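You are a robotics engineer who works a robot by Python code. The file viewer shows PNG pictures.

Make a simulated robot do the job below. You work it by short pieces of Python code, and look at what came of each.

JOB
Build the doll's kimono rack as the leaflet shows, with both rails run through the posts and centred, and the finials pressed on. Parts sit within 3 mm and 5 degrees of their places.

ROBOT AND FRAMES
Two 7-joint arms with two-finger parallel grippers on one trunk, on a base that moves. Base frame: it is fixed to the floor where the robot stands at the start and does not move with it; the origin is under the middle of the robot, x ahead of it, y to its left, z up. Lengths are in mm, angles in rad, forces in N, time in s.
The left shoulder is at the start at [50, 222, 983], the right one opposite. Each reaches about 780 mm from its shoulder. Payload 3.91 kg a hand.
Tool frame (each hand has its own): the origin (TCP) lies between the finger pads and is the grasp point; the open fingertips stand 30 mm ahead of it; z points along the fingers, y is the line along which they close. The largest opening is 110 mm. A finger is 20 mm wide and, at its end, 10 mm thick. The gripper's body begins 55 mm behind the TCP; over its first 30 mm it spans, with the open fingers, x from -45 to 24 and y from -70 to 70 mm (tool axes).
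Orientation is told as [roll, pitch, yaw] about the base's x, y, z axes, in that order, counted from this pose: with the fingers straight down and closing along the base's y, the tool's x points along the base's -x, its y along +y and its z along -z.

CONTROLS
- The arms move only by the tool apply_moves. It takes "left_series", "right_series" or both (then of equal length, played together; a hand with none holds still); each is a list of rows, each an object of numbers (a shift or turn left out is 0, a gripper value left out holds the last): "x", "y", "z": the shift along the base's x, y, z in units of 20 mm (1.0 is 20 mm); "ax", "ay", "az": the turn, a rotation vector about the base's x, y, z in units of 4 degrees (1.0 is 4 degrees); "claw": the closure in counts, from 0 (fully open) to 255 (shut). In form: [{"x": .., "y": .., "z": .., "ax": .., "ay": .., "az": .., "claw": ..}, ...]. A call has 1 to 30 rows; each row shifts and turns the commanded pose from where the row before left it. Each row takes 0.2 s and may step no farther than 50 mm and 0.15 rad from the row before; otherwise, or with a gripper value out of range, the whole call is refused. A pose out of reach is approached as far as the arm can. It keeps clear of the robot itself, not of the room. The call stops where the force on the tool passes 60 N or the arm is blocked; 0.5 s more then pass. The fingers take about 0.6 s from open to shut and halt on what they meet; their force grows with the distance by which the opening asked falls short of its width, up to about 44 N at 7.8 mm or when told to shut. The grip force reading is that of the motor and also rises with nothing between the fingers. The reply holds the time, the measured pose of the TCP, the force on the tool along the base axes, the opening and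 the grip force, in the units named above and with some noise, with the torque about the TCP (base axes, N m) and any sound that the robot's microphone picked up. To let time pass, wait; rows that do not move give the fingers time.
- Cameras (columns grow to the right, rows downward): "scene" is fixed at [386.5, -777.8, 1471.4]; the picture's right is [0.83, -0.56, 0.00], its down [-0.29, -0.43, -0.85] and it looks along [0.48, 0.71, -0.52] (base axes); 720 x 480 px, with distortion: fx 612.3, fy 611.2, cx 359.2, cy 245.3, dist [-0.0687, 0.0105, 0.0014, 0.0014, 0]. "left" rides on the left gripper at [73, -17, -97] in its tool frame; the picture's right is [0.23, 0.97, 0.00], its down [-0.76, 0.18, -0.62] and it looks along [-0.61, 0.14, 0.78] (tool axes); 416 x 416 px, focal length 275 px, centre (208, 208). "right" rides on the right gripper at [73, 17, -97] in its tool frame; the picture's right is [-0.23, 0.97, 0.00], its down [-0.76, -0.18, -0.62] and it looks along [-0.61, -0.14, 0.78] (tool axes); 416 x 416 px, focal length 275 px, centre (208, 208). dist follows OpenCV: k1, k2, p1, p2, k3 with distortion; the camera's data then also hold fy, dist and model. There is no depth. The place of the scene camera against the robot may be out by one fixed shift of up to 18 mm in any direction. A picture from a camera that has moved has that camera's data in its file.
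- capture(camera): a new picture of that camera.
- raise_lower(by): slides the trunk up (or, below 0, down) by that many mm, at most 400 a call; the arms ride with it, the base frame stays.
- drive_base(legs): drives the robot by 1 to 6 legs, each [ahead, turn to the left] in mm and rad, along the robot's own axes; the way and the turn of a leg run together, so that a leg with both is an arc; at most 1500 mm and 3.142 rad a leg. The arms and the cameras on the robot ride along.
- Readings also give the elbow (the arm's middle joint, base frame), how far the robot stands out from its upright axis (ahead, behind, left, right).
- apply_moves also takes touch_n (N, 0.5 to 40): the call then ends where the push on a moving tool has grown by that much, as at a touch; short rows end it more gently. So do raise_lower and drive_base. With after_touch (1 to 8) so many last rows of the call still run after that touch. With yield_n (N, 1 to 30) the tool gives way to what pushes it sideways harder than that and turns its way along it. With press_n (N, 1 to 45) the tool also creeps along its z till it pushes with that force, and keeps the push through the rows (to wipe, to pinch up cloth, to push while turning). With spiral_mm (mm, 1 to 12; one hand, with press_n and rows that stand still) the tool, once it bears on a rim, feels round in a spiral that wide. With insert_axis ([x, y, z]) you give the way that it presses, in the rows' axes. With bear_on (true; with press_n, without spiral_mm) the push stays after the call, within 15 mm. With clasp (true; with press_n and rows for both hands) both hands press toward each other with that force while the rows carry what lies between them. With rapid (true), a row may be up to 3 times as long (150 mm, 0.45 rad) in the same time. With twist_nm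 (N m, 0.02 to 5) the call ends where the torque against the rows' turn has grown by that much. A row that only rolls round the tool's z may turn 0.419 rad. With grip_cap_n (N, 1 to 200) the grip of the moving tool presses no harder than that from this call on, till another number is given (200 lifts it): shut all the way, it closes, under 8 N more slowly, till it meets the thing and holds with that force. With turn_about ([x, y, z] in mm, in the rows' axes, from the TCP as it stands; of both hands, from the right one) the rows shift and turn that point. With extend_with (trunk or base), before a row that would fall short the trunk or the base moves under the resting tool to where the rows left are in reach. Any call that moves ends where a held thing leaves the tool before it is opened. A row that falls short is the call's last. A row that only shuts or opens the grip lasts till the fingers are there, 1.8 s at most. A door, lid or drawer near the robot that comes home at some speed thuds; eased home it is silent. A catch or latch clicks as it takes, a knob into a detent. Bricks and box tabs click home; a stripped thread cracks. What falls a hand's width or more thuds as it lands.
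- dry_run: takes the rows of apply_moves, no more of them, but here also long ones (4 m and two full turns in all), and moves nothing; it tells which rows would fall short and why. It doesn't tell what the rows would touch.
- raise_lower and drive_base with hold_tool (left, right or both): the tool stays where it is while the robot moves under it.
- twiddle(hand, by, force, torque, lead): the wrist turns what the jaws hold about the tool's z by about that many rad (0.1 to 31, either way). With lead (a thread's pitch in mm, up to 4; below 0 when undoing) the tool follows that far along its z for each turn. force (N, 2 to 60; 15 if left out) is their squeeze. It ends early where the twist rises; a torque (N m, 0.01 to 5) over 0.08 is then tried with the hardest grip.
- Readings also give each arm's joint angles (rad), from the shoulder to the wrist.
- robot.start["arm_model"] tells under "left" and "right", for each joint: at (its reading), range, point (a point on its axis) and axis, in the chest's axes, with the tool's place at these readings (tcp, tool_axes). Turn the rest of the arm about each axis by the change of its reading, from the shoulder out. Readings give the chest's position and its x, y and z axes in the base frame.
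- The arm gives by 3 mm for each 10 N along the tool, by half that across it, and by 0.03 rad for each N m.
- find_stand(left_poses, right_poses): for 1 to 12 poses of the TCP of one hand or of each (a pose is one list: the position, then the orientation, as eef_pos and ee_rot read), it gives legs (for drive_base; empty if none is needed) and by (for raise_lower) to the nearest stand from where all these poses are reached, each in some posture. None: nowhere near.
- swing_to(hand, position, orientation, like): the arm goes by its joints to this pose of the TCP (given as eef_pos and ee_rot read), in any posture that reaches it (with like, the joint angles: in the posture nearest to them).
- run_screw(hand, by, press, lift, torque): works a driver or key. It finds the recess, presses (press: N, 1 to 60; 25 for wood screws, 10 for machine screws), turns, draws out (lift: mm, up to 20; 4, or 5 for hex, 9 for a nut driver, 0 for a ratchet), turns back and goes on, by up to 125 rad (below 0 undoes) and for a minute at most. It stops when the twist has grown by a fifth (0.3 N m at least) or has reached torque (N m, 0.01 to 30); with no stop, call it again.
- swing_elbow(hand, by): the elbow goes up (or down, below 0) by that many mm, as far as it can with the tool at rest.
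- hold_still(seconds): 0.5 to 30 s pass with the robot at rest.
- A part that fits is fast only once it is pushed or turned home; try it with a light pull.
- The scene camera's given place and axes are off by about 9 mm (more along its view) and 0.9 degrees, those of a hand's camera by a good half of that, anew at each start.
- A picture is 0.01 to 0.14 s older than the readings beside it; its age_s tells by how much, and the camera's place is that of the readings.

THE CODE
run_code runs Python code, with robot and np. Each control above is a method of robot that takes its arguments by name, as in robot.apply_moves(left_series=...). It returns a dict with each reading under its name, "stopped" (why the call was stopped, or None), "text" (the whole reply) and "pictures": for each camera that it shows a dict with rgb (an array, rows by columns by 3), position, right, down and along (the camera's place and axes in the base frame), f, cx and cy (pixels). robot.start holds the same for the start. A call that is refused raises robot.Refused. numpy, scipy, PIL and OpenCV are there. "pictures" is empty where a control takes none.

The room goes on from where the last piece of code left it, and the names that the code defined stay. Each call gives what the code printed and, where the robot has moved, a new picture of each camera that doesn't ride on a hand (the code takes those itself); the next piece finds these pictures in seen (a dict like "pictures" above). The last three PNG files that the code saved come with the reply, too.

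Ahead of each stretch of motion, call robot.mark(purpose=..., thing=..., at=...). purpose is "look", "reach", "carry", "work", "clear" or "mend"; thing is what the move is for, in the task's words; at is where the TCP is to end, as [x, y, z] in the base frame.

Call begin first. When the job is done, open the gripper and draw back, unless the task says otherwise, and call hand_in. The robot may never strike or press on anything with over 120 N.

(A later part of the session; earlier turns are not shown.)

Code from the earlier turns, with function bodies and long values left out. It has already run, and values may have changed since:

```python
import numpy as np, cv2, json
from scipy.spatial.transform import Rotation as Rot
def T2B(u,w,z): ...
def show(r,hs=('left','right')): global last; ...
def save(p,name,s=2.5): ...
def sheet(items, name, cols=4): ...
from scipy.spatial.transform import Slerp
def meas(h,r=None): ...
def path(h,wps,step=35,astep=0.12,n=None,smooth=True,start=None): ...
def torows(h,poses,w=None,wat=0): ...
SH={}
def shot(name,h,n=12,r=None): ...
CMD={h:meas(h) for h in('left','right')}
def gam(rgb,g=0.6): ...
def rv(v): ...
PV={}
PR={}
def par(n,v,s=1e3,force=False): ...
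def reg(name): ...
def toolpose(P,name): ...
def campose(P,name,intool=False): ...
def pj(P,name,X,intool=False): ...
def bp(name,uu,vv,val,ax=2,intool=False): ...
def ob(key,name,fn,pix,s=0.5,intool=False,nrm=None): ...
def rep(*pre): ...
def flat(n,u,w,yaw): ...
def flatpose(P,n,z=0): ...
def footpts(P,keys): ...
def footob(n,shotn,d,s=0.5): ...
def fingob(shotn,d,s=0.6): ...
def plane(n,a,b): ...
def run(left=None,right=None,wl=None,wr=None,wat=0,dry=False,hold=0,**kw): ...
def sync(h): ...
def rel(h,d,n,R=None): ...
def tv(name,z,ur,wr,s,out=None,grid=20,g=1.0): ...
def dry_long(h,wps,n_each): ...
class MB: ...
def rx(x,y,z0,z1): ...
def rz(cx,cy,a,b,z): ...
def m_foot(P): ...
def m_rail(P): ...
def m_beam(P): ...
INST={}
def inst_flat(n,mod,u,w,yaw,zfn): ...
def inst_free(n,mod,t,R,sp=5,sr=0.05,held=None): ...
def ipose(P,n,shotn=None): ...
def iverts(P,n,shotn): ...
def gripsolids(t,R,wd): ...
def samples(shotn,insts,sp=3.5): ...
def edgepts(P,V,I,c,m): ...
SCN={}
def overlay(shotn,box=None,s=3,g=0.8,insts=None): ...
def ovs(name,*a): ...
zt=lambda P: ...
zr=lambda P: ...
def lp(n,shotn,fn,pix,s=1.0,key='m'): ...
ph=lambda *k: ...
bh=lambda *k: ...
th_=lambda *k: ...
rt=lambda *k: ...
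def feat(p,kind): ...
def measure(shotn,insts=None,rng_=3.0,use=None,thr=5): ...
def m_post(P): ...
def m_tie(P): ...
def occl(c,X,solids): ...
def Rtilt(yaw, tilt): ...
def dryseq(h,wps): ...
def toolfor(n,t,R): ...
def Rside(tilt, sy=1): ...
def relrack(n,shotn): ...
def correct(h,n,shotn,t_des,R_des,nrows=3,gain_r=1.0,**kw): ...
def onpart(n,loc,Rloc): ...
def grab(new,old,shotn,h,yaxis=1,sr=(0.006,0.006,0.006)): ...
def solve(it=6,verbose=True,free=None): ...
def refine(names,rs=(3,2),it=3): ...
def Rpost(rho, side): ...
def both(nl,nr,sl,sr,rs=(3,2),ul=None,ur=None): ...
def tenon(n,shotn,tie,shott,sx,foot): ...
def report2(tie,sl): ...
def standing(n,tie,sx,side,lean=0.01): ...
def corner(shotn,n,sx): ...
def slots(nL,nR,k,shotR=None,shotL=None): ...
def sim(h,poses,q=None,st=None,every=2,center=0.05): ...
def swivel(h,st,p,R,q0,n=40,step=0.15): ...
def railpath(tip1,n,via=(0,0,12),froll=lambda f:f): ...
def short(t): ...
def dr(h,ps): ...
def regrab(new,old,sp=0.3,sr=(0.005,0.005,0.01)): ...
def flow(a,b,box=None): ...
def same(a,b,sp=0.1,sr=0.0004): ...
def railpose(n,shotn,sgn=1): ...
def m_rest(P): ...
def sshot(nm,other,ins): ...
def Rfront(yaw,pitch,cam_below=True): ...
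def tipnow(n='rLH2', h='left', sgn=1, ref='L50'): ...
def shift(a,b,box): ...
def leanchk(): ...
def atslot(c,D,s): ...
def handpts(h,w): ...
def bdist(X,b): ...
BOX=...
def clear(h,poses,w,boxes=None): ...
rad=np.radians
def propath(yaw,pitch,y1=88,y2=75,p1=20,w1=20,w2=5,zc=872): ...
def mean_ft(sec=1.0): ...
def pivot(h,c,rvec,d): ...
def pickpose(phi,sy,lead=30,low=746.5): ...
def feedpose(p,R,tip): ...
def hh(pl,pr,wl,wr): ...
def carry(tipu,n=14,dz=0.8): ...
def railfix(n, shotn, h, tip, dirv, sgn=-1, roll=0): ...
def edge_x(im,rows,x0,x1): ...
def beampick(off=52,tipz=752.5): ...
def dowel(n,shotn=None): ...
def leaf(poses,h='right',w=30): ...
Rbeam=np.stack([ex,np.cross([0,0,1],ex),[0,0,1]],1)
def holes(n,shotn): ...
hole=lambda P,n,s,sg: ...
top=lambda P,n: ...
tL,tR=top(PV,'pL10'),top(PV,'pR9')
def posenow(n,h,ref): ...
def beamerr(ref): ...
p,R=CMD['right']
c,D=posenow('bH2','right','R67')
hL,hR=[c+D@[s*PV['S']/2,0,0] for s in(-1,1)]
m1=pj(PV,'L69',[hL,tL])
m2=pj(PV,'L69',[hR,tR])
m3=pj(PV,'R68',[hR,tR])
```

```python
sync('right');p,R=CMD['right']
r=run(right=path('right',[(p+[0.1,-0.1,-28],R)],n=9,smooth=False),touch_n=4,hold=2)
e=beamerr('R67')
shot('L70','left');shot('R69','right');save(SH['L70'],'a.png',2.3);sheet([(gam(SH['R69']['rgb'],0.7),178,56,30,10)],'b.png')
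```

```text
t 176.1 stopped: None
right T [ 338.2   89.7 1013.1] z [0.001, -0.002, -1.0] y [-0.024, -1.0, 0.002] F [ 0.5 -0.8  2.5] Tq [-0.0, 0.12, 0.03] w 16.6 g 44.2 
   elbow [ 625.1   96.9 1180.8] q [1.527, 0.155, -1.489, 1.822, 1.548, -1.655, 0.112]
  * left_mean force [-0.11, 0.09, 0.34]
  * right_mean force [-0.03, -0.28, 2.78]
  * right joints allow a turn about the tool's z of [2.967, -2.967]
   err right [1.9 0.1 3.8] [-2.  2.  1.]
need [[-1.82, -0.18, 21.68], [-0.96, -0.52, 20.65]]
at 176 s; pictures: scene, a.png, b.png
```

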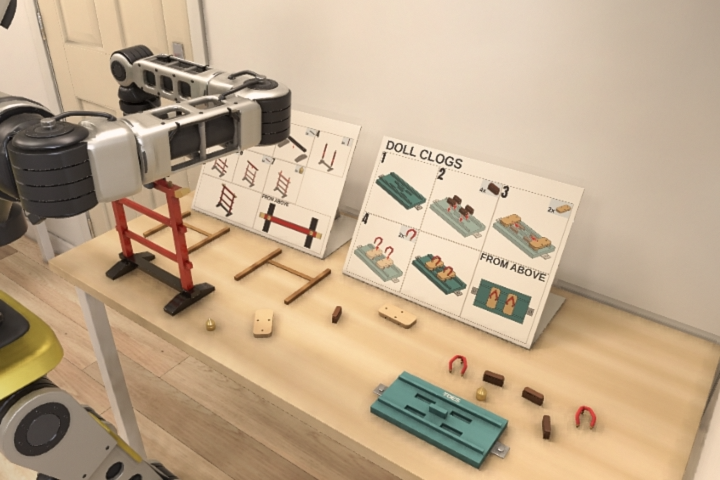

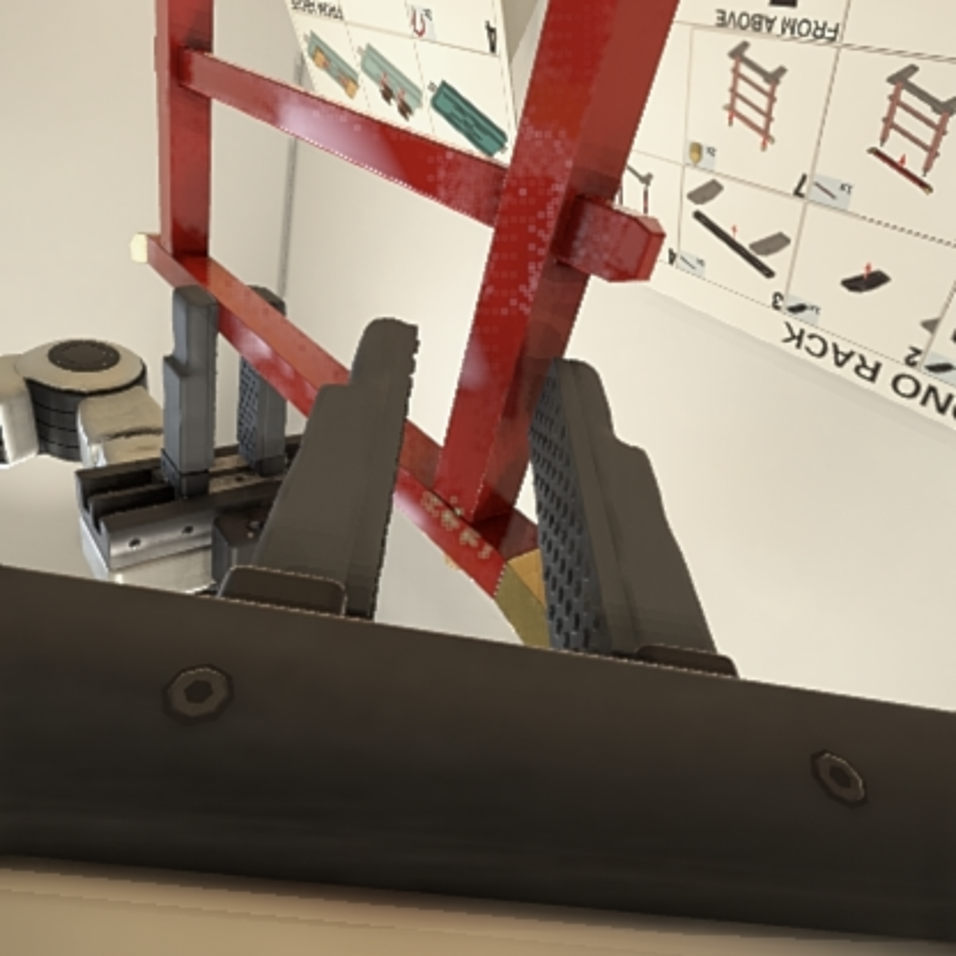

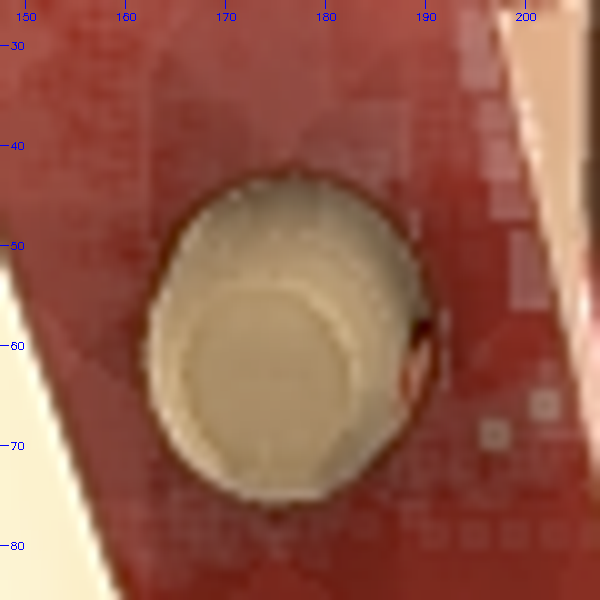

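```python
sshot('S12','R67',['pR9','r1e'])
sheet([(SH['S12']['rgb'],235,322,45,9),(SH['S12']['rgb'],490,390,55,7)],'a.png',cols=2)
for nm,(x,y,z) in {'fin1 base':(210.3,328.2,740.7),'fin2 base':(481,398,740.7),'sole a':(254,313,748),'sole b':(273,311,748),'sole c':(272,333,748),'sole d':(253,334,748),'toothA l':(483,380,740.7),'toothA r':(503,386,740.7),'toothB l':(523,398,740.7),'strap r':(465,377,740.7),'jig back l':(404,372,760),'jig back r':(507,422,760)}.items(): print(nm,bp('S12',x,y,z).round(1))
print(pj(PV,'R50',[[490,55,741],[490,55,769]]))
sheet([(gam(SH['R50']['rgb'],1.0),396,146,20,14)],'b.png')
```

```text
fin1 base [487.   52.9 740.7]
fin2 base [977.7 193.9 740.7]
sole a [527.4 129.3 748. ]
sole b [552.4 155.8 748. ]
sole c [596.4 106.3 748. ]
sole d [570.3  83.3 748. ]
toothA l [961.4 233.5 740.7]
toothA r [995.  240.4 740.7]
toothB l [1033.5  234.4  740.7]
strap r [933.3 222.  740.7]
jig back l [853.7 153.2 760. ]
jig back r [1039.8  153.8  760. ]
[[401.8 134.2]
 [413.2 163.6]]
at 176 s; pictures: a.png, b.png
```

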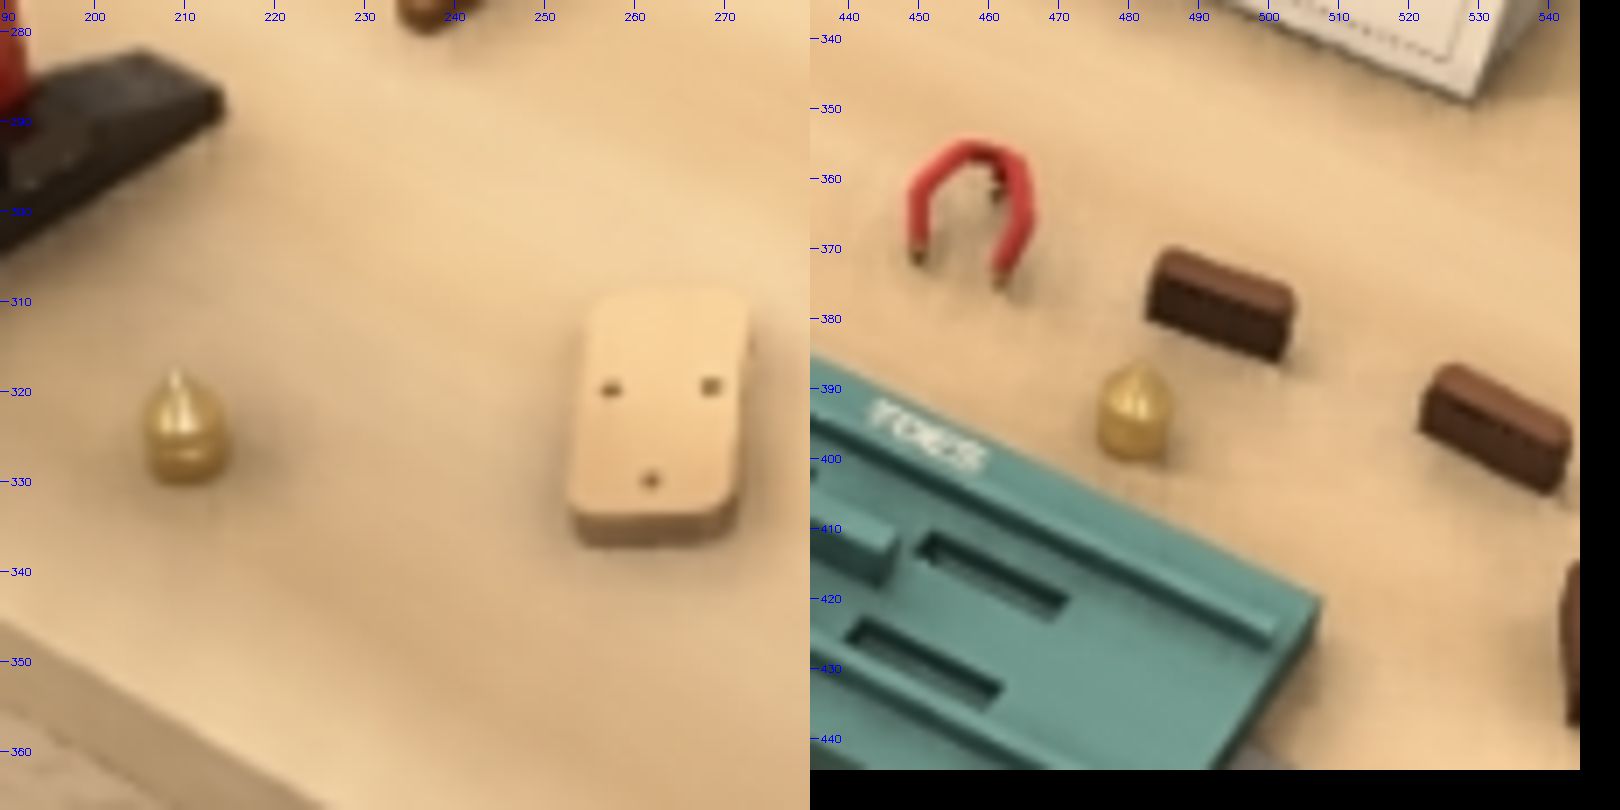

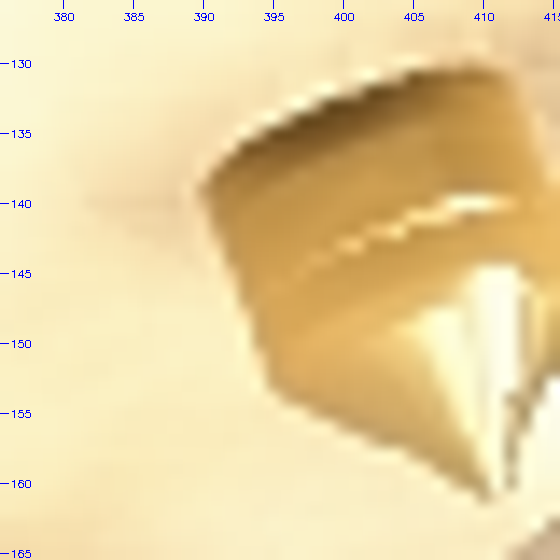

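```python
def finpick(c,yaw,tilt=15,low=743.2,xo=2.0):
    R=Rfront(rad(yaw),rad(90-tilt));tipc=np.array([c[0],c[1],0.])-xo*R[:,0]*[1,1,0];tipc[2]=low-10*R[2,0]
    return tipc-30*R[:,2],R
pF,RF=finpick((488.5,54.5),62);print(pF,RF)
BOX['beamTop']=((140,80,982),(433,101,1005));BOX['sole']=((525,82,740),(598,157,750));BOX.pop('beam',None)
sync('right');p,R=CMD['right'];sl=Slerp([0,1],Rot.from_matrix([R,RF]))
ps=[(p+[-1,0,0.8],R)];ps+=path('right',[(p+[-1,0,30],R),(np.array([380,89,1052.]),R),(np.array([490,92,1050.]),sl(0.3).as_matrix()),(np.array([525,88,960.]),sl(0.7).as_matrix()),(pF-80*RF[:,2],RF),(pF-38*RF[:,2],RF)],step=36,start=ps[-1])
clear('right',ps[2:],34);print(len(ps),robot.dry_run(right_series=torows('right',ps+[(pF,RF),(pF+[0,0,100],RF),(np.array([505,70,1050.]),RF),(np.array([190,90,1060.]),RF),(np.array([190,90,1020.]),RF)]))['text'])
sim('right',ps,every=3)
```

```text
[493.6  51.8 774.8] [[ 0.9 -0.5 -0.2]
 [-0.5 -0.9  0.1]
 [-0.3  0.  -1. ]]
fing-postR 15.7@2  fing-beamTop 13.4@1  fing-fin1 10.5@13
15 every row is in reach
1 [ 337.   90. 1014.] [1.54, 0.15, -1.49, 1.82, 1.56, -1.65, 0.11] 0.0 elbow [ 625.   96. 1182.]
4 [ 392.   89. 1052.] [1.61, 0.33, -1.43, 1.96, 1.66, -1.69, 0.09] 0.0 elbow [ 679.   85. 1205.]
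7 [ 491.   92. 1047.] [1.58, 0.74, -1.41, 2.18, 1.66, -1.62, 0.04] 0.0 elbow [ 786.   30. 1197.]
10 [524.  85. 953.] [1.35, 0.95, -1.54, 2.29, 1.35, -1.36, 0.11] 0.0 elbow [ 831.  -19. 1151.]
13 [513.  45. 860.] [1.1, 0.96, -1.69, 2.32, 0.93, -1.16, 0.35] 0.0 elbow [ 831.  -38. 1103.]
15 [502.  47. 811.] [1.0, 0.88, -1.73, 2.19, 0.81, -1.08, 0.37] 0.0 elbow [ 817.  -33. 1077.]
at 176 s; pictures: scene
```

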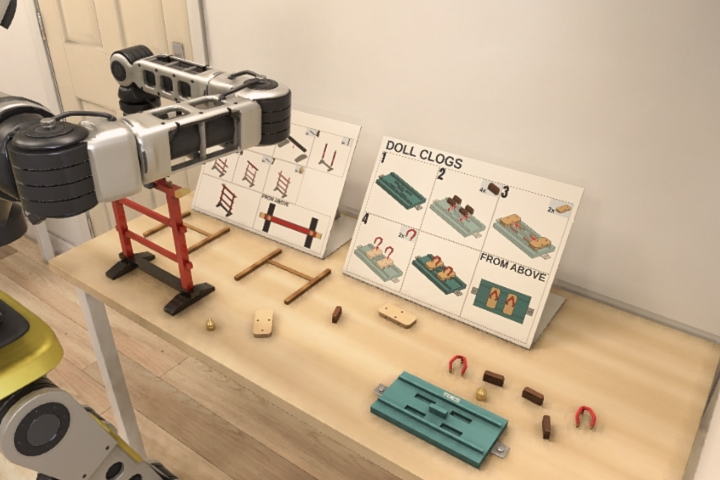

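```python
robot.mark(purpose='clear',thing='top beam',at=T2B(337,89,1045).tolist())
r=run(right=[ps[0],ps[0]],wr=34,wat=1)
robot.mark(purpose='reach',thing='first finial',at=T2B(*pF).tolist())
r=run(right=ps[1:],hold=1)
a,A=ipose(PV,'pL10');inst_free('pL11','post',a,A,sp=(0.4,0.4,0.3),sr=(0.006,0.008,0.03))
a,A=ipose(PV,'pR9');inst_free('pR10','post',a,A,sp=(0.4,0.4,0.2),sr=(0.006,0.008,0.03))
inst_free('beam1','beam',[286.3,90.4,982.3],Rbeam,sp=(2,1.5,0.5),sr=(0.004,0.003,0.008))
t,Rr=ipose(PV,'r2d');inst_free('r2e','rail',t,Rr,sp=(1.5,0.6,0.3),sr=(0.04,0.002,0.003))
both('L71','R70',['pL11','r2e','pR10','beam1'],['AF3','tieJ','pR10'],rs=None);same('L69','L71');refine(['L71'],rs=(3,2));rep('pL11','pR10','beam1')
print(top(PV,'pL11'),top(PV,'pR10'),holes('beam1',None));railpose('r2e','L71')
ovs('a.png',('L71',(40,0,320,280),3.5));ovs('b.png',('R70',None,2.5))
```

```text
t 176.8 stopped: None
right T [ 337.2   88.7 1010.8] z [-0.001, -0.003, -1.0] y [-0.024, -1.0, 0.003] F [-0.1  0.3 -0.1] Tq [-0.0, -0.01, -0.03] w 33.7 g 0.1 
   elbow [ 625.6   93.  1181.7] q [1.524, 0.154, -1.491, 1.822, 1.545, -1.653, 0.113]
  * right joints allow a turn about the tool's z of [2.967, -2.967]
   err right [-0.  -1.  -3.1] [-1.  2. -0.]
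t 180.1 stopped: None
right T [501.2  48.  810.7] z [-0.23, 0.119, -0.966] y [-0.47, -0.883, 0.003] F [ 1.1  0.2 -0.2] Tq [0.02, 0.02, -0.01] w 33.7 g 0.0 
   elbow [ 813.4  -39.8 1066.7] q [0.929, 0.887, -1.655, 2.189, 0.806, -1.108, 0.337]
  * right joints allow a turn about the tool's z of [3.84, -4.014]
   err right [-1.2  0.9 -0.8] [-2.5  1.5 -0.3]
pL11.rx=-0.0022(0.0020)  pL11.ry=0.0054(0.0020)  pL11.rz=0.0004(0.0091)  pL11.x=0.16(0.31)  pL11.y=0.01(0.32)  pL11.z=-0.18(0.19)
pR10.rx=0.0032(0.0023)  pR10.ry=-0.0127(0.0051)  pR10.rz=0.0247(0.0123)  pR10.x=-0.22(0.38)  pR10.y=0.02(0.32)  pR10.z=0.21(0.19)
beam1.rx=0.0004(0.0038)  beam1.ry=0.0010(0.0019)  beam1.rz=0.0011(0.0020)  beam1.x=-0.15(0.47)  beam1.y=-0.18(0.39)  beam1.z=0.26(0.33)
[ 187.1   92.9 1004.4] [ 383.2   87.8 1004.2] [array([186.2,  91.9, 982.7]), array([386.1,  88.5, 982.5])]
tip [411.75, 87.78, 912.23] tail [161.8, 92.7, 912.4] dir [0.9998, -0.0197, -0.0007] roll -0.1131
at 180 s; pictures: scene, a.png, b.png
```

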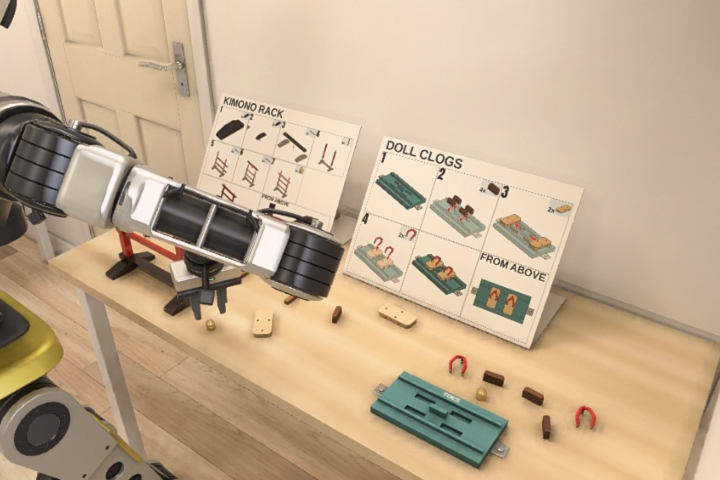

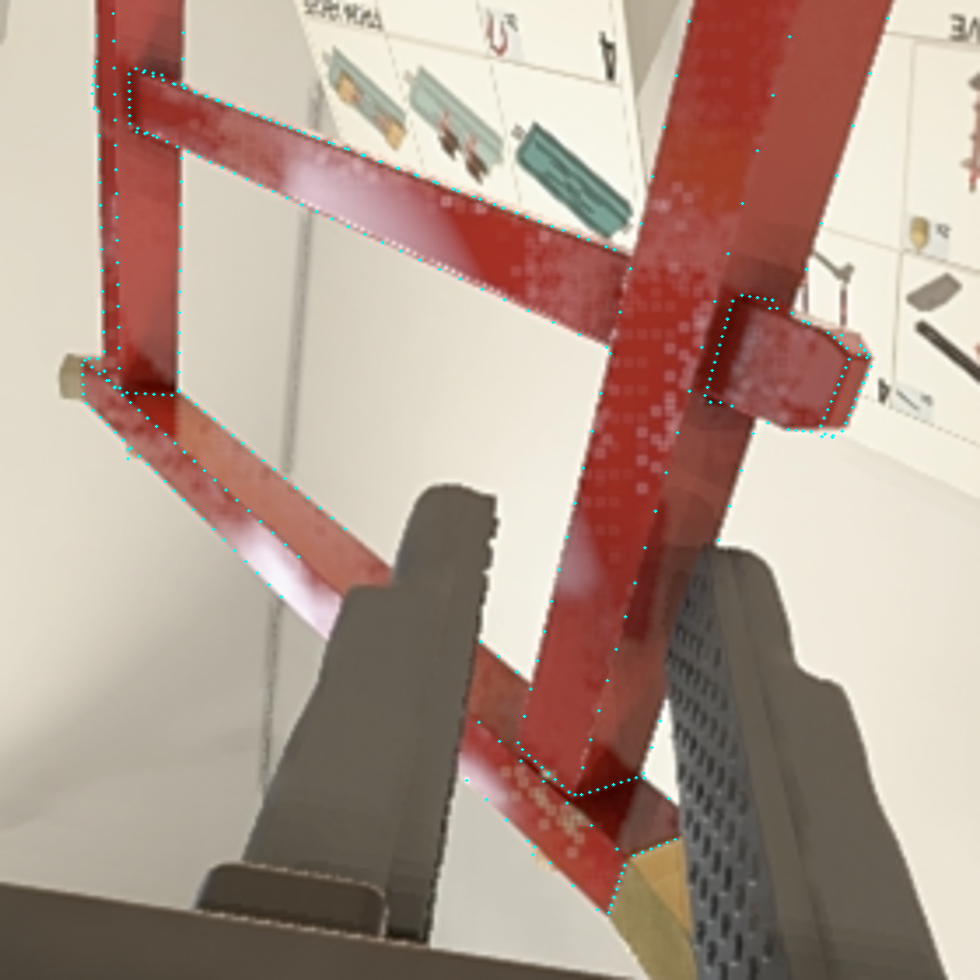

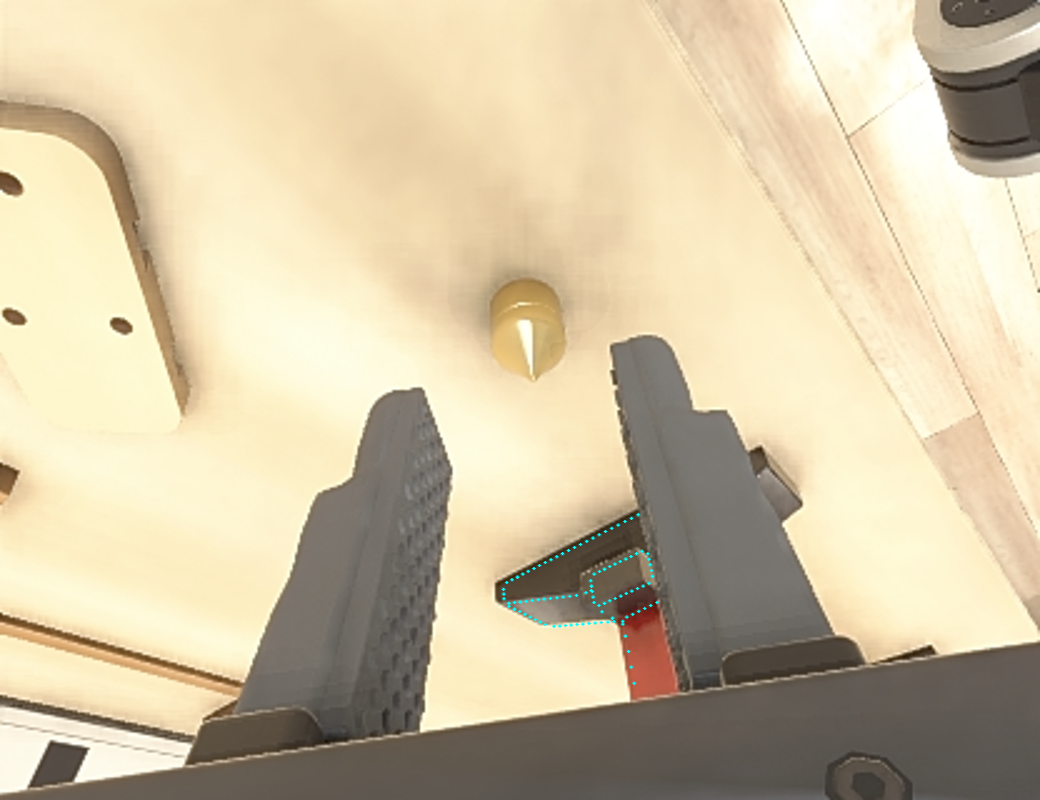

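```python
from scipy.optimize import least_squares
def finedge(shotn,c,rmax=32,n=72,skip=None):
    im=SH[shotn]['rgb'].astype(np.float32);f=(im[...,0]-im[...,2])/(im[...,0]+im[...,2]+1)
    pts=[];rr=np.arange(4,rmax,0.25)
    for a in np.arange(n)*2*np.pi/n:
        X=(c[0]+rr*np.cos(a)).astype(np.float32);Y=(c[1]+rr*np.sin(a)).astype(np.float32)
        ok=(X>0)&(X<414)&(Y>0);v=cv2.remap(im[...,2].copy(),X[None],Y[None],cv2.INTER_CUBIC)[0];s=cv2.remap(f,X[None],Y[None],cv2.INTER_LINEAR)[0]
        g=(v[4:]-v[:-4])*(s[:-4]>0.22)*ok[4:]*(s[4:]<s[:-4]);k=np.where(g>0.6*g.max())[0]
        if g.max()<12: continue
        k=k[k>=k[-1]-6];r_=(rr[2:-2][k]*g[k]).sum()/g[k].sum();pts.append((c[0]+r_*np.cos(a),c[1]+r_*np.sin(a)))
    return np.array(pts)
AN=np.arange(36)*np.pi/18
def finrings(sh,t,R):
    r0,r1,h1,r2,h2,H=sh
    return [t+np.stack([r*np.cos(AN),r*np.sin(AN),np.full(36,z)],1)@R.T for r,z in((r0,0),(r1,h1),(r2,h2),(0.3,H))]
def sdist(shotn,rings,pts,intool=False):
    uv=[pj(PV,shotn,x,intool) for x in rings];out=[]
    for a,b in zip(uv[:-1],uv[1:]):
        h=cv2.convexHull(np.vstack([a,b]).astype(np.float32),returnPoints=False)[:,0];Pg=np.vstack([a,b])[h];e=np.roll(Pg,-1,0)-Pg;nr=np.stack([e[:,1],-e[:,0]],1)/np.linalg.norm(e,axis=1)[:,None]
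        nr*=np.sign(((Pg-Pg.mean(0))*nr).sum(1))[:,None];out.append(((pts[:,None]-Pg[None])*nr[None]).sum(2).max(1))
    return np.min(out,0)
E70=finedge('R70',(211,132));E50=finedge('R50',(403,143),26);E50=E50[E50[:,0]<411.5]
def res(x):
    rg=finrings(x[2:8],np.array([x[0],x[1],740.7]),np.eye(3));rg2=finrings(x[2:8],np.array([x[8],x[9],740.7]),np.eye(3))
    return np.concatenate([sdist('R70',rg,E70),sdist('R50',rg2,E50),[(x[8]-x[0])/2,(x[9]-x[1])/2,(x[6]-19)/3]])
o=least_squares(res,[488.5,53,8,8.2,13,3.5,19,25,488.5,54],loss='soft_l1',f_scale=0.3);print(np.round(o.x,2).tolist(),np.median(np.abs(o.fun)));FSH=o.x[2:8];F1=o.x[:2]
rg=finrings(FSH,np.array([*F1,740.7]),np.eye(3));rg2=finrings(FSH,np.array([*o.x[8:],740.7]),np.eye(3))
sheet([(SH['R70']['rgb'],211,132,26,11,E70[::2]),(SH['R70']['rgb'],211,132,26,11,np.vstack([pj(PV,'R70',x[::3]) for x in rg])),(SH['R50']['rgb'],400,146,26,11,np.vstack([pj(PV,'R50',x[::3]) for x in rg2]))],'a.png')
```

```text
[486.59, 55.19, 8.49, 8.72, 12.09, 3.89, 19.3, 24.35, 486.72, 54.02] 0.28588660560380363
at 180 s; pictures: a.png
```

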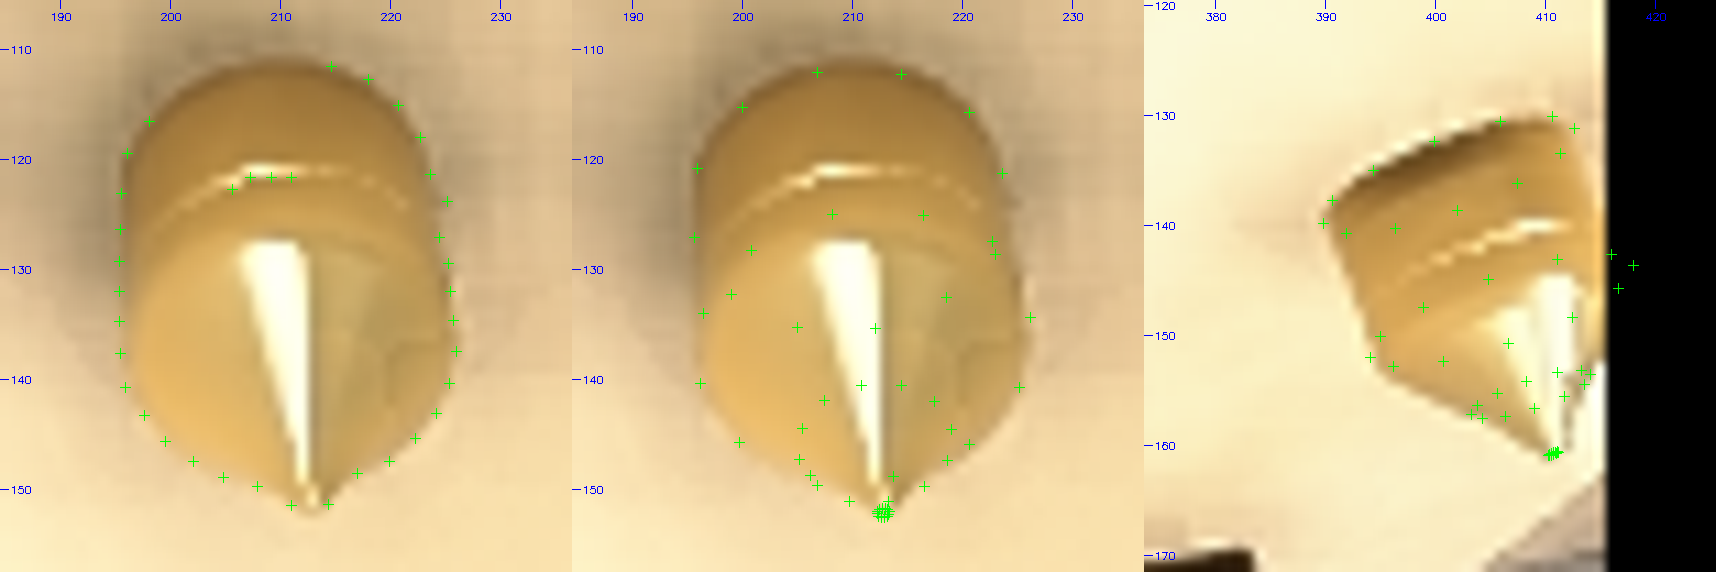

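```python
pF,RF=finpick(F1,62,low=743.6);sync('right');t,R=toolpose(PV,'R70');m,Mm=SH['R70']['tool'];off=t-m;print(off,pF)
r=run(right=path('right',[(pF-off,RF)],n=5),wr=29,touch_n=4)
shot('R71','right');reg('R71');t,R=toolpose(PV,'R71');print('low corner',t+R@[10,0,30],'err',t-pF)
c0=pj(PV,'R71',[[*F1,750]])[0];print(c0)
rg=finrings(FSH,np.array([*F1,740.7]),np.eye(3))
sheet([(SH['R71']['rgb'],c0[0],c0[1],45,9,np.vstack([pj(PV,'R71',x[::2]) for x in rg]))],'a.png')
```

```text
[ 0.8  0.  -0. ] [491.7  52.5 775.2]
t 182.0 stopped: None
right T [492.5  52.5 774.2] z [-0.228, 0.118, -0.966] y [-0.47, -0.883, 0.003] F [-0.9 -0.8 -0.4] Tq [0.02, 0.02, 0.01] w 28.4 g 0.1 
   elbow [ 803.7  -37.8 1048.9] q [0.867, 0.817, -1.672, 2.068, 0.747, -1.049, 0.33]
  * right joints allow a turn about the tool's z of [3.84, -4.014]
   err right [ 1.5  0.1 -1. ] [-3.4 -0.2 -0.3]
low corner [494.1  51.4 743.1] err [ 0.7 -0.1 -0.5]
[210.3 167. ]
at 182 s; pictures: scene, a.png
```

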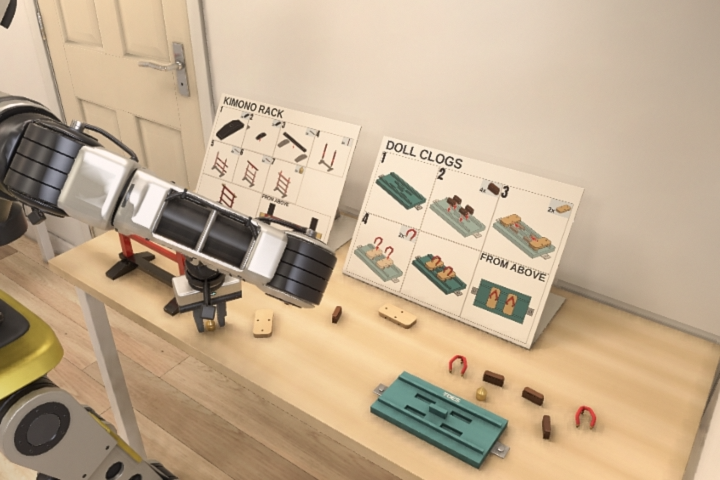

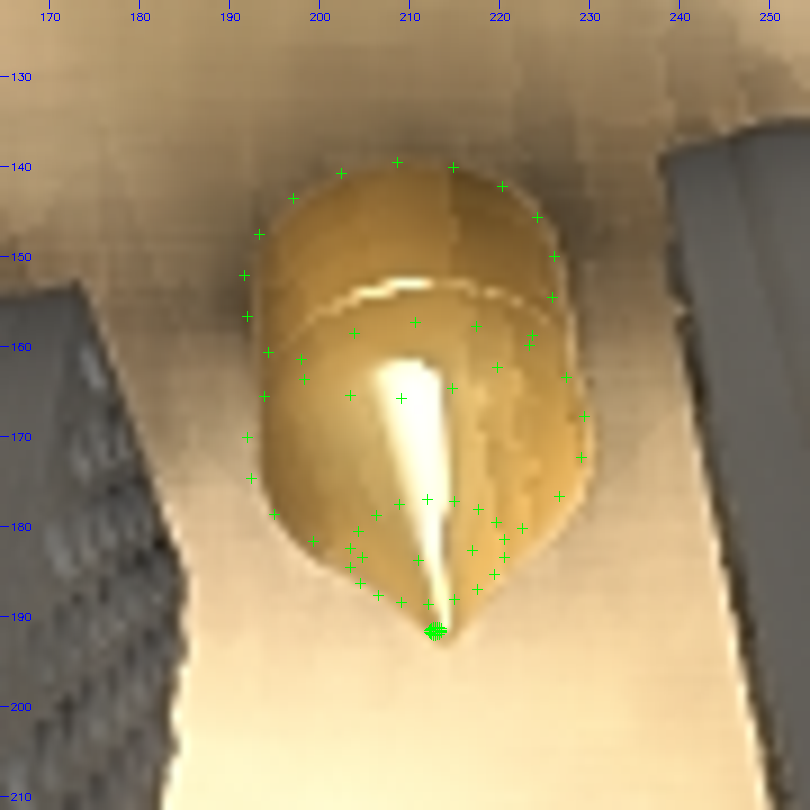

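```python
r=robot.apply_moves(right_series=[{'claw':255}]);show(r,('right',));sync('right')
shot('R72','right');reg('R72');t,R=toolpose(PV,'R72')
fl=R.T@(np.array([*F1,740.7])-t);print('finial base in tool',fl);fl[1]=0
FR=R.T.copy();a=FR[:,2]*[1,0,1];a/=np.linalg.norm(a);FR=np.stack([np.cross([0,1,0],a),[0,1,0],a],1)
rg=finrings(FSH,fl,FR)
sheet([(SH['R72']['rgb'],210,167,45,9,np.vstack([pj(PV,'R72',x[::2],True) for x in rg])),(SH['R72']['rgb'],210,167,45,9)],'a.png')
```

```text
t 182.6 stopped: None
right T [492.3  52.4 774.2] z [-0.227, 0.126, -0.966] y [-0.471, -0.882, -0.005] F [-0.2 -0.   0.3] Tq [-0.02, 0.01, -0.03] w 15.5 g 44.0 
   elbow [ 801.7  -38.9 1048.9] q [0.864, 0.817, -1.674, 2.073, 0.733, -1.051, 0.335]
  * left_mean force [-0.08, 0.12, 0.2]
  * right_mean force [-0.13, -0.12, -0.35]
  * right joints allow a turn about the tool's z of [3.84, -4.014]
finial base in tool [ 2.2 -0.1 34.5]
at 183 s; pictures: scene, a.png
```

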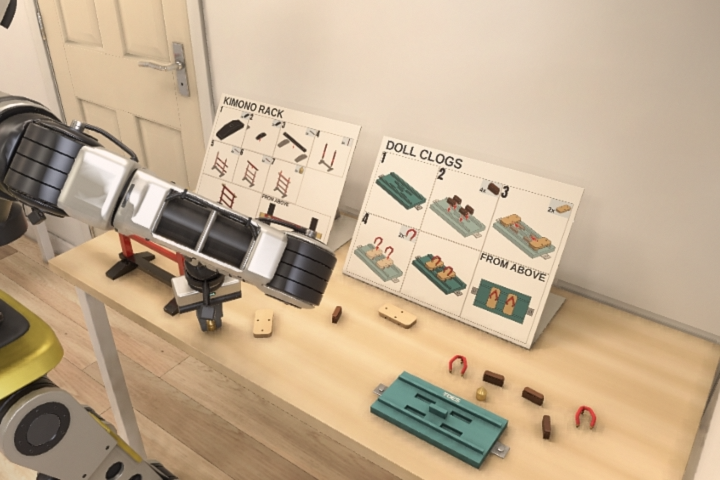

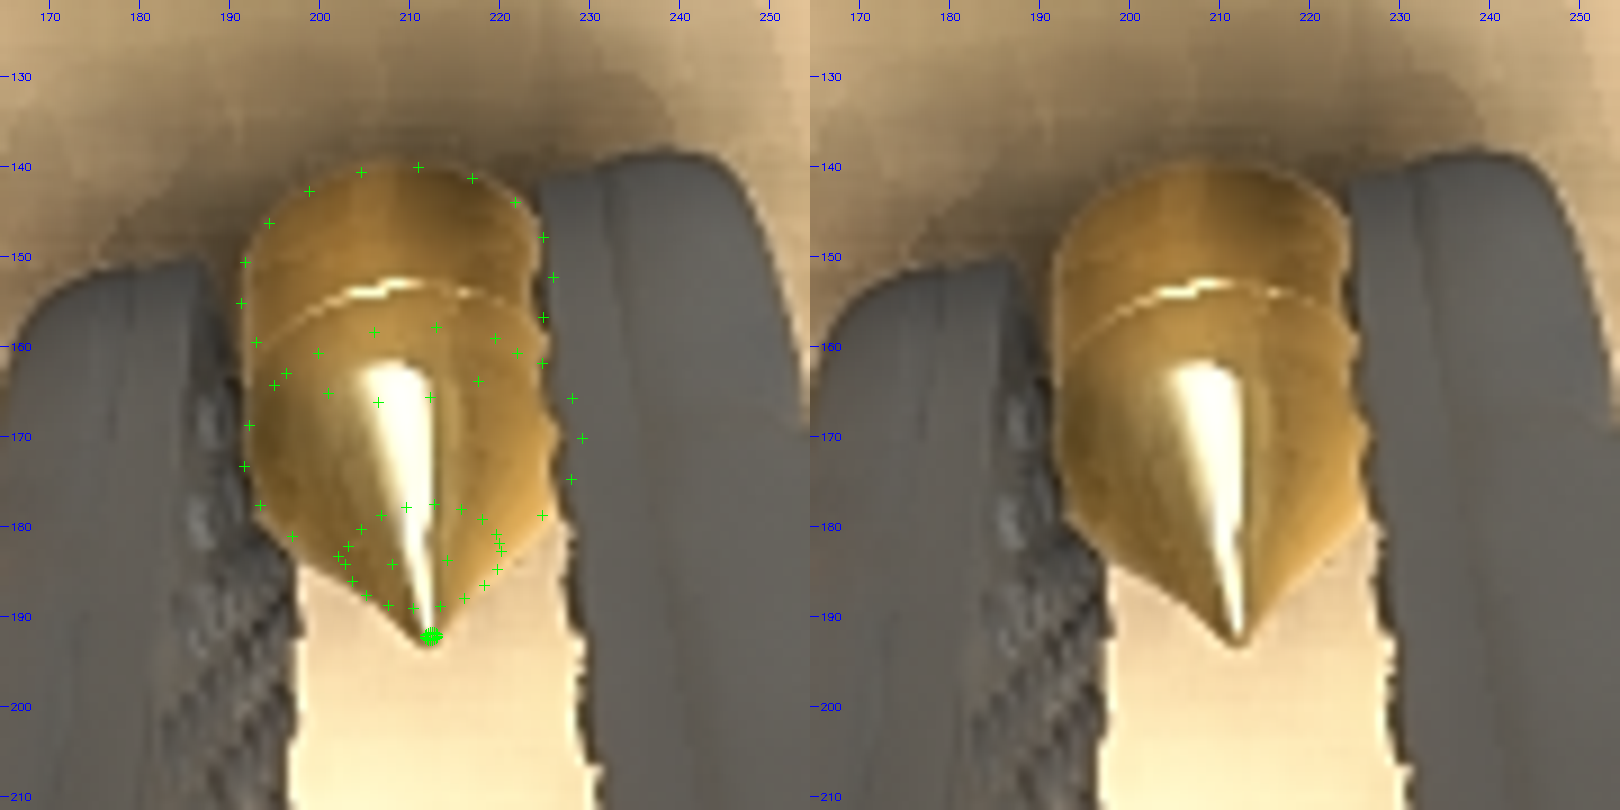

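```python
def fintool(base,yaw,fl=None,FR_=None):
    fl=FL if fl is None else fl;FR_=FR if FR_ is None else FR_
    tilt=np.arctan2(abs(FR_[0,2]),abs(FR_[2,2]));R=Rfront(rad(yaw),np.pi/2-tilt);return np.array(base)-R@fl,R
FL=fl.copy();print(FR)
hov=fintool([186.6,92.5,1018.5],58);p,R=CMD['right']
ps=[(p+[1,0,10],R)];ps+=path('right',[(np.array([512,66,860.]),R),(np.array([522,88,960.]),R),(np.array([495,92,1050.]),R),(np.array([440,91,1062.]),R),(hov[0]+[40,0,9],hov[1]),hov],step=42,start=ps[-1])
clear('right',ps[1:],16);hh([CMD['left']],ps[-5:]+[(hov[0]-[0,0,26],hov[1])],27,34);t=dr('right',ps+[(hov[0]-[0,0,26],hov[1])]);print(len(ps),t);assert t=='ok'
robot.mark(purpose='carry',thing='first finial',at=T2B(*(hov[0]-[0,0,23])).tolist())
r=run(right=ps,hold=1)
both('L72','R73',['pL11','r2e','pR10','beam1'],['beam1','pL11'],rs=None);same('L71','L72')
ovs('a.png',('R73',None,2.5));ovs('b.png',('L72',None,2.3))
```

```text
[[-1.   0.  -0.3]
 [ 0.   1.  -0. ]
 [ 0.3  0.  -1. ]]
fing-fin1 0.4@1  fing-beamTop 15.8@15  fing-postR 22.3@10  fing-postL 13.1@15
hand-hand [137, 107, 85, 70, 63, 37]
16 ok
t 186.4 stopped: None
right T [ 191.9   87.4 1049.3] z [-0.221, 0.139, -0.965] y [-0.528, -0.849, -0.002] F [0.7 0.3 0.3] Tq [-0.03, -0.03, -0.02] w 15.5 g 43.8 
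   elbow [ 514.1   86.5 1199.2] q [1.587, -0.208, -1.447, 1.525, 1.408, -1.492, 0.71]
  * right joints allow a turn about the tool's z of [2.269, -3.665]
   err right [-0.5 -1.5 -3.1] [ 1.8 -0.8  2.2]
at 186 s; pictures: scene, a.png, b.png
```

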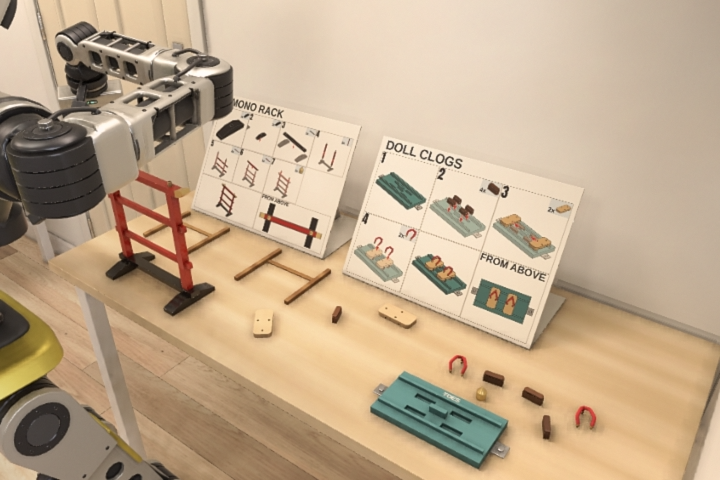

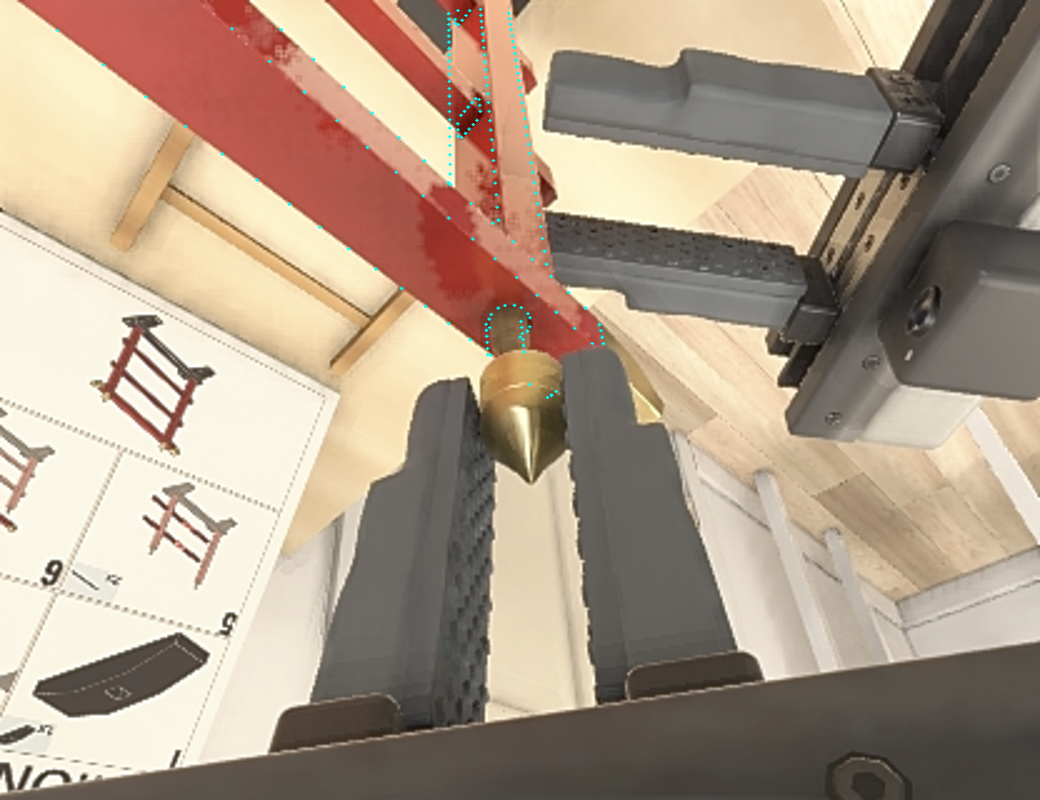

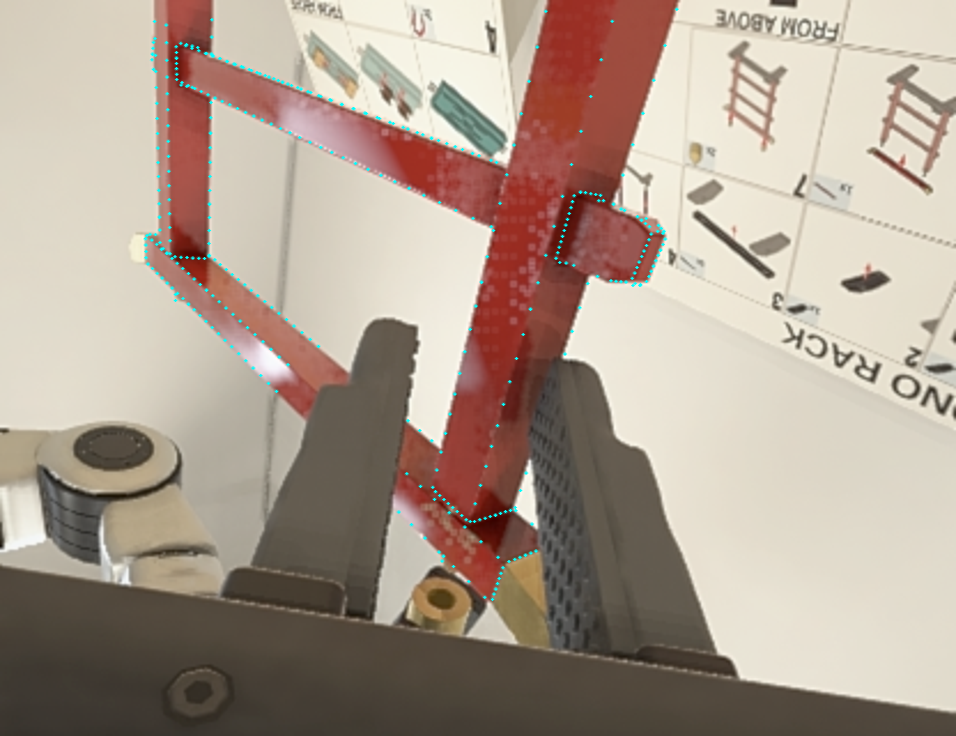

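```python
SCN['R73']=(['beam1','pL11','r2e','r1e'],['beam1','pL11'])
refine(['L72','R73'],rs=(3,2));rep('dR73','dL72')
t,R=toolpose(PV,'R73');fb=t+R@FL;tL=top(PV,'pL11');print(fb,tL,holes('beam1',None)[0])
def ring(c,r): return np.array(c)+np.stack([r*np.cos(AN[::3]),r*np.sin(AN[::3]),0*AN[::3]],1)
m1=pj(PV,'L72',np.vstack([fb,ring(fb,8.5),ring(tL,2.6)]));m2=pj(PV,'R73',np.vstack([ring(tL,2.6),ring(tL-[0,0,9.3],3.85),ring(fb,8.5)]));print(m1[0])
sheet([(gam(SH['L72']['rgb'],0.7),191,255,22,18,m1),(gam(SH['R73']['rgb'],0.6),205,138,22,18,m2)],'a.png')
```

```text
dR73.rx=0.0002(0.0008)  dR73.ry=-0.0006(0.0008)  dR73.rz=-0.0006(0.0008)  dR73.x=0.46(0.25)  dR73.y=0.54(0.24)  dR73.z=0.34(0.31)
dL72.rx=-0.0001(0.0005)  dL72.ry=0.0007(0.0005)  dL72.rz=-0.0001(0.0005)  dL72.x=-0.04(0.18)  dL72.y=-0.13(0.17)  dL72.z=-0.40(0.15)
[ 185.7   91.3 1015. ] [ 186.9   92.6 1004.2] [186.7  92.5 983.2]
[193.2 259.3]
at 186 s; pictures: a.png
```

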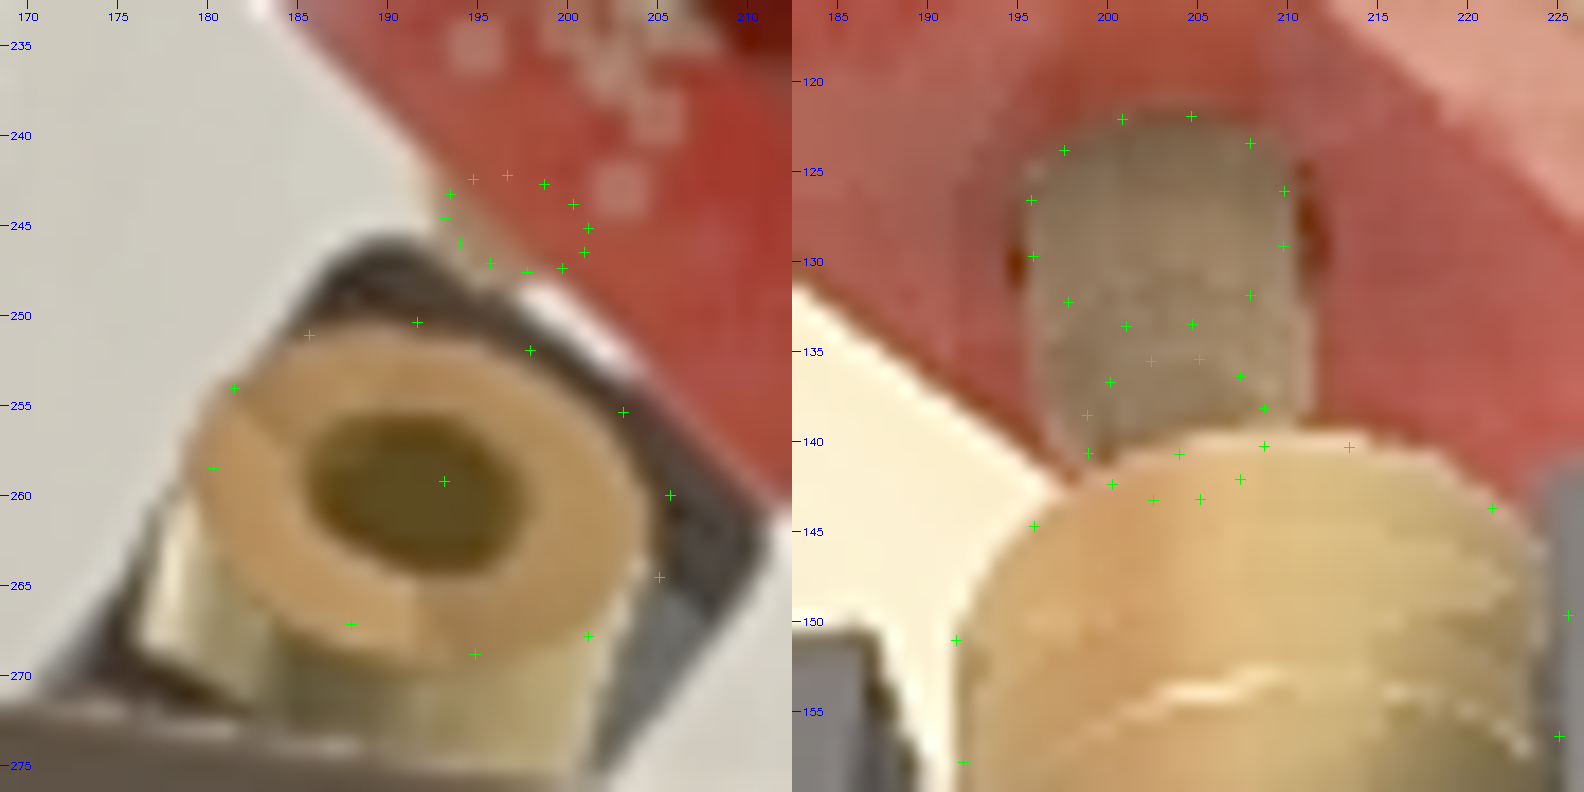

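```python
def finfit(tag,Ls,Rs,holepix,dowelx,post,FL0,FR0):
    for k,s_ in zip('xyz',(0.7,0.2,0.5)): par(tag+'.'+k,0,s_,force=True)
    def base(P,s):
        t,R=toolpose(P,s);return t+R@(FL0+FR0@np.array([P[tag+'.x'],P[tag+'.y'],P[tag+'.z']]))
    if holepix is not None: ob('fh'+tag,Ls,lambda P:base(P,Rs),holepix,0.35)
    return base
fbase=finfit('f1','L72','R73',[191.5,259.9],None,'pL11',FL,FR)
def nearpt(P,s,c,r):   # the rim point nearest to the camera, and the two side points
    cam=campose(P,s)[0];d=(cam-c)*[1,1,0];d=d/np.linalg.norm(d);l=np.cross([0,0,1],d);return c+r*d,c+r*l,c-r*l
ob('fr','R73',lambda P:nearpt(P,'R73',fbase(P,'R73'),8.5)[0],[207.5,139.2],0.4,nrm=np.array([[0.06,1.0]]))
ob('dx','R73',lambda P:top(P,'pL11')-[0,0,3],[203.7,135.5],0.3,nrm=np.array([[1.0,-0.06]]))
ob('dy','R73',lambda P:nearpt(P,'R73',top(P,'pL11')-[0,0,9.3],3.85)[0],[203,121.3],0.7,nrm=np.array([[0.06,1.0]]))
solve(3,verbose=True);rep('f1');fb=fbase(PV,'R73');tL=top(PV,'pL11');print(fb,tL,'need',np.round(tL-fb,2))
FL1=FL+FR@np.array([PV['f1.x'],PV['f1.y'],PV['f1.z']])
def finnow(ref,FLx):
    t0,R0=toolpose(PV,ref);m0,M0=SH[ref]['tool'];m,Mm=meas('right');t=m+(t0-m0);R=(R0@M0.T)@Mm;return t+R@FLx
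```

```text
f1.x=-0.76(0.26)  f1.y=0.11(0.19)  f1.z=0.35(0.30)
[ 186.4   90.6 1015.7] [ 186.8   92.5 1004. ] need [  0.4   1.9 -11.7]
at 186 s; pictures: none, as the robot has not moved
```

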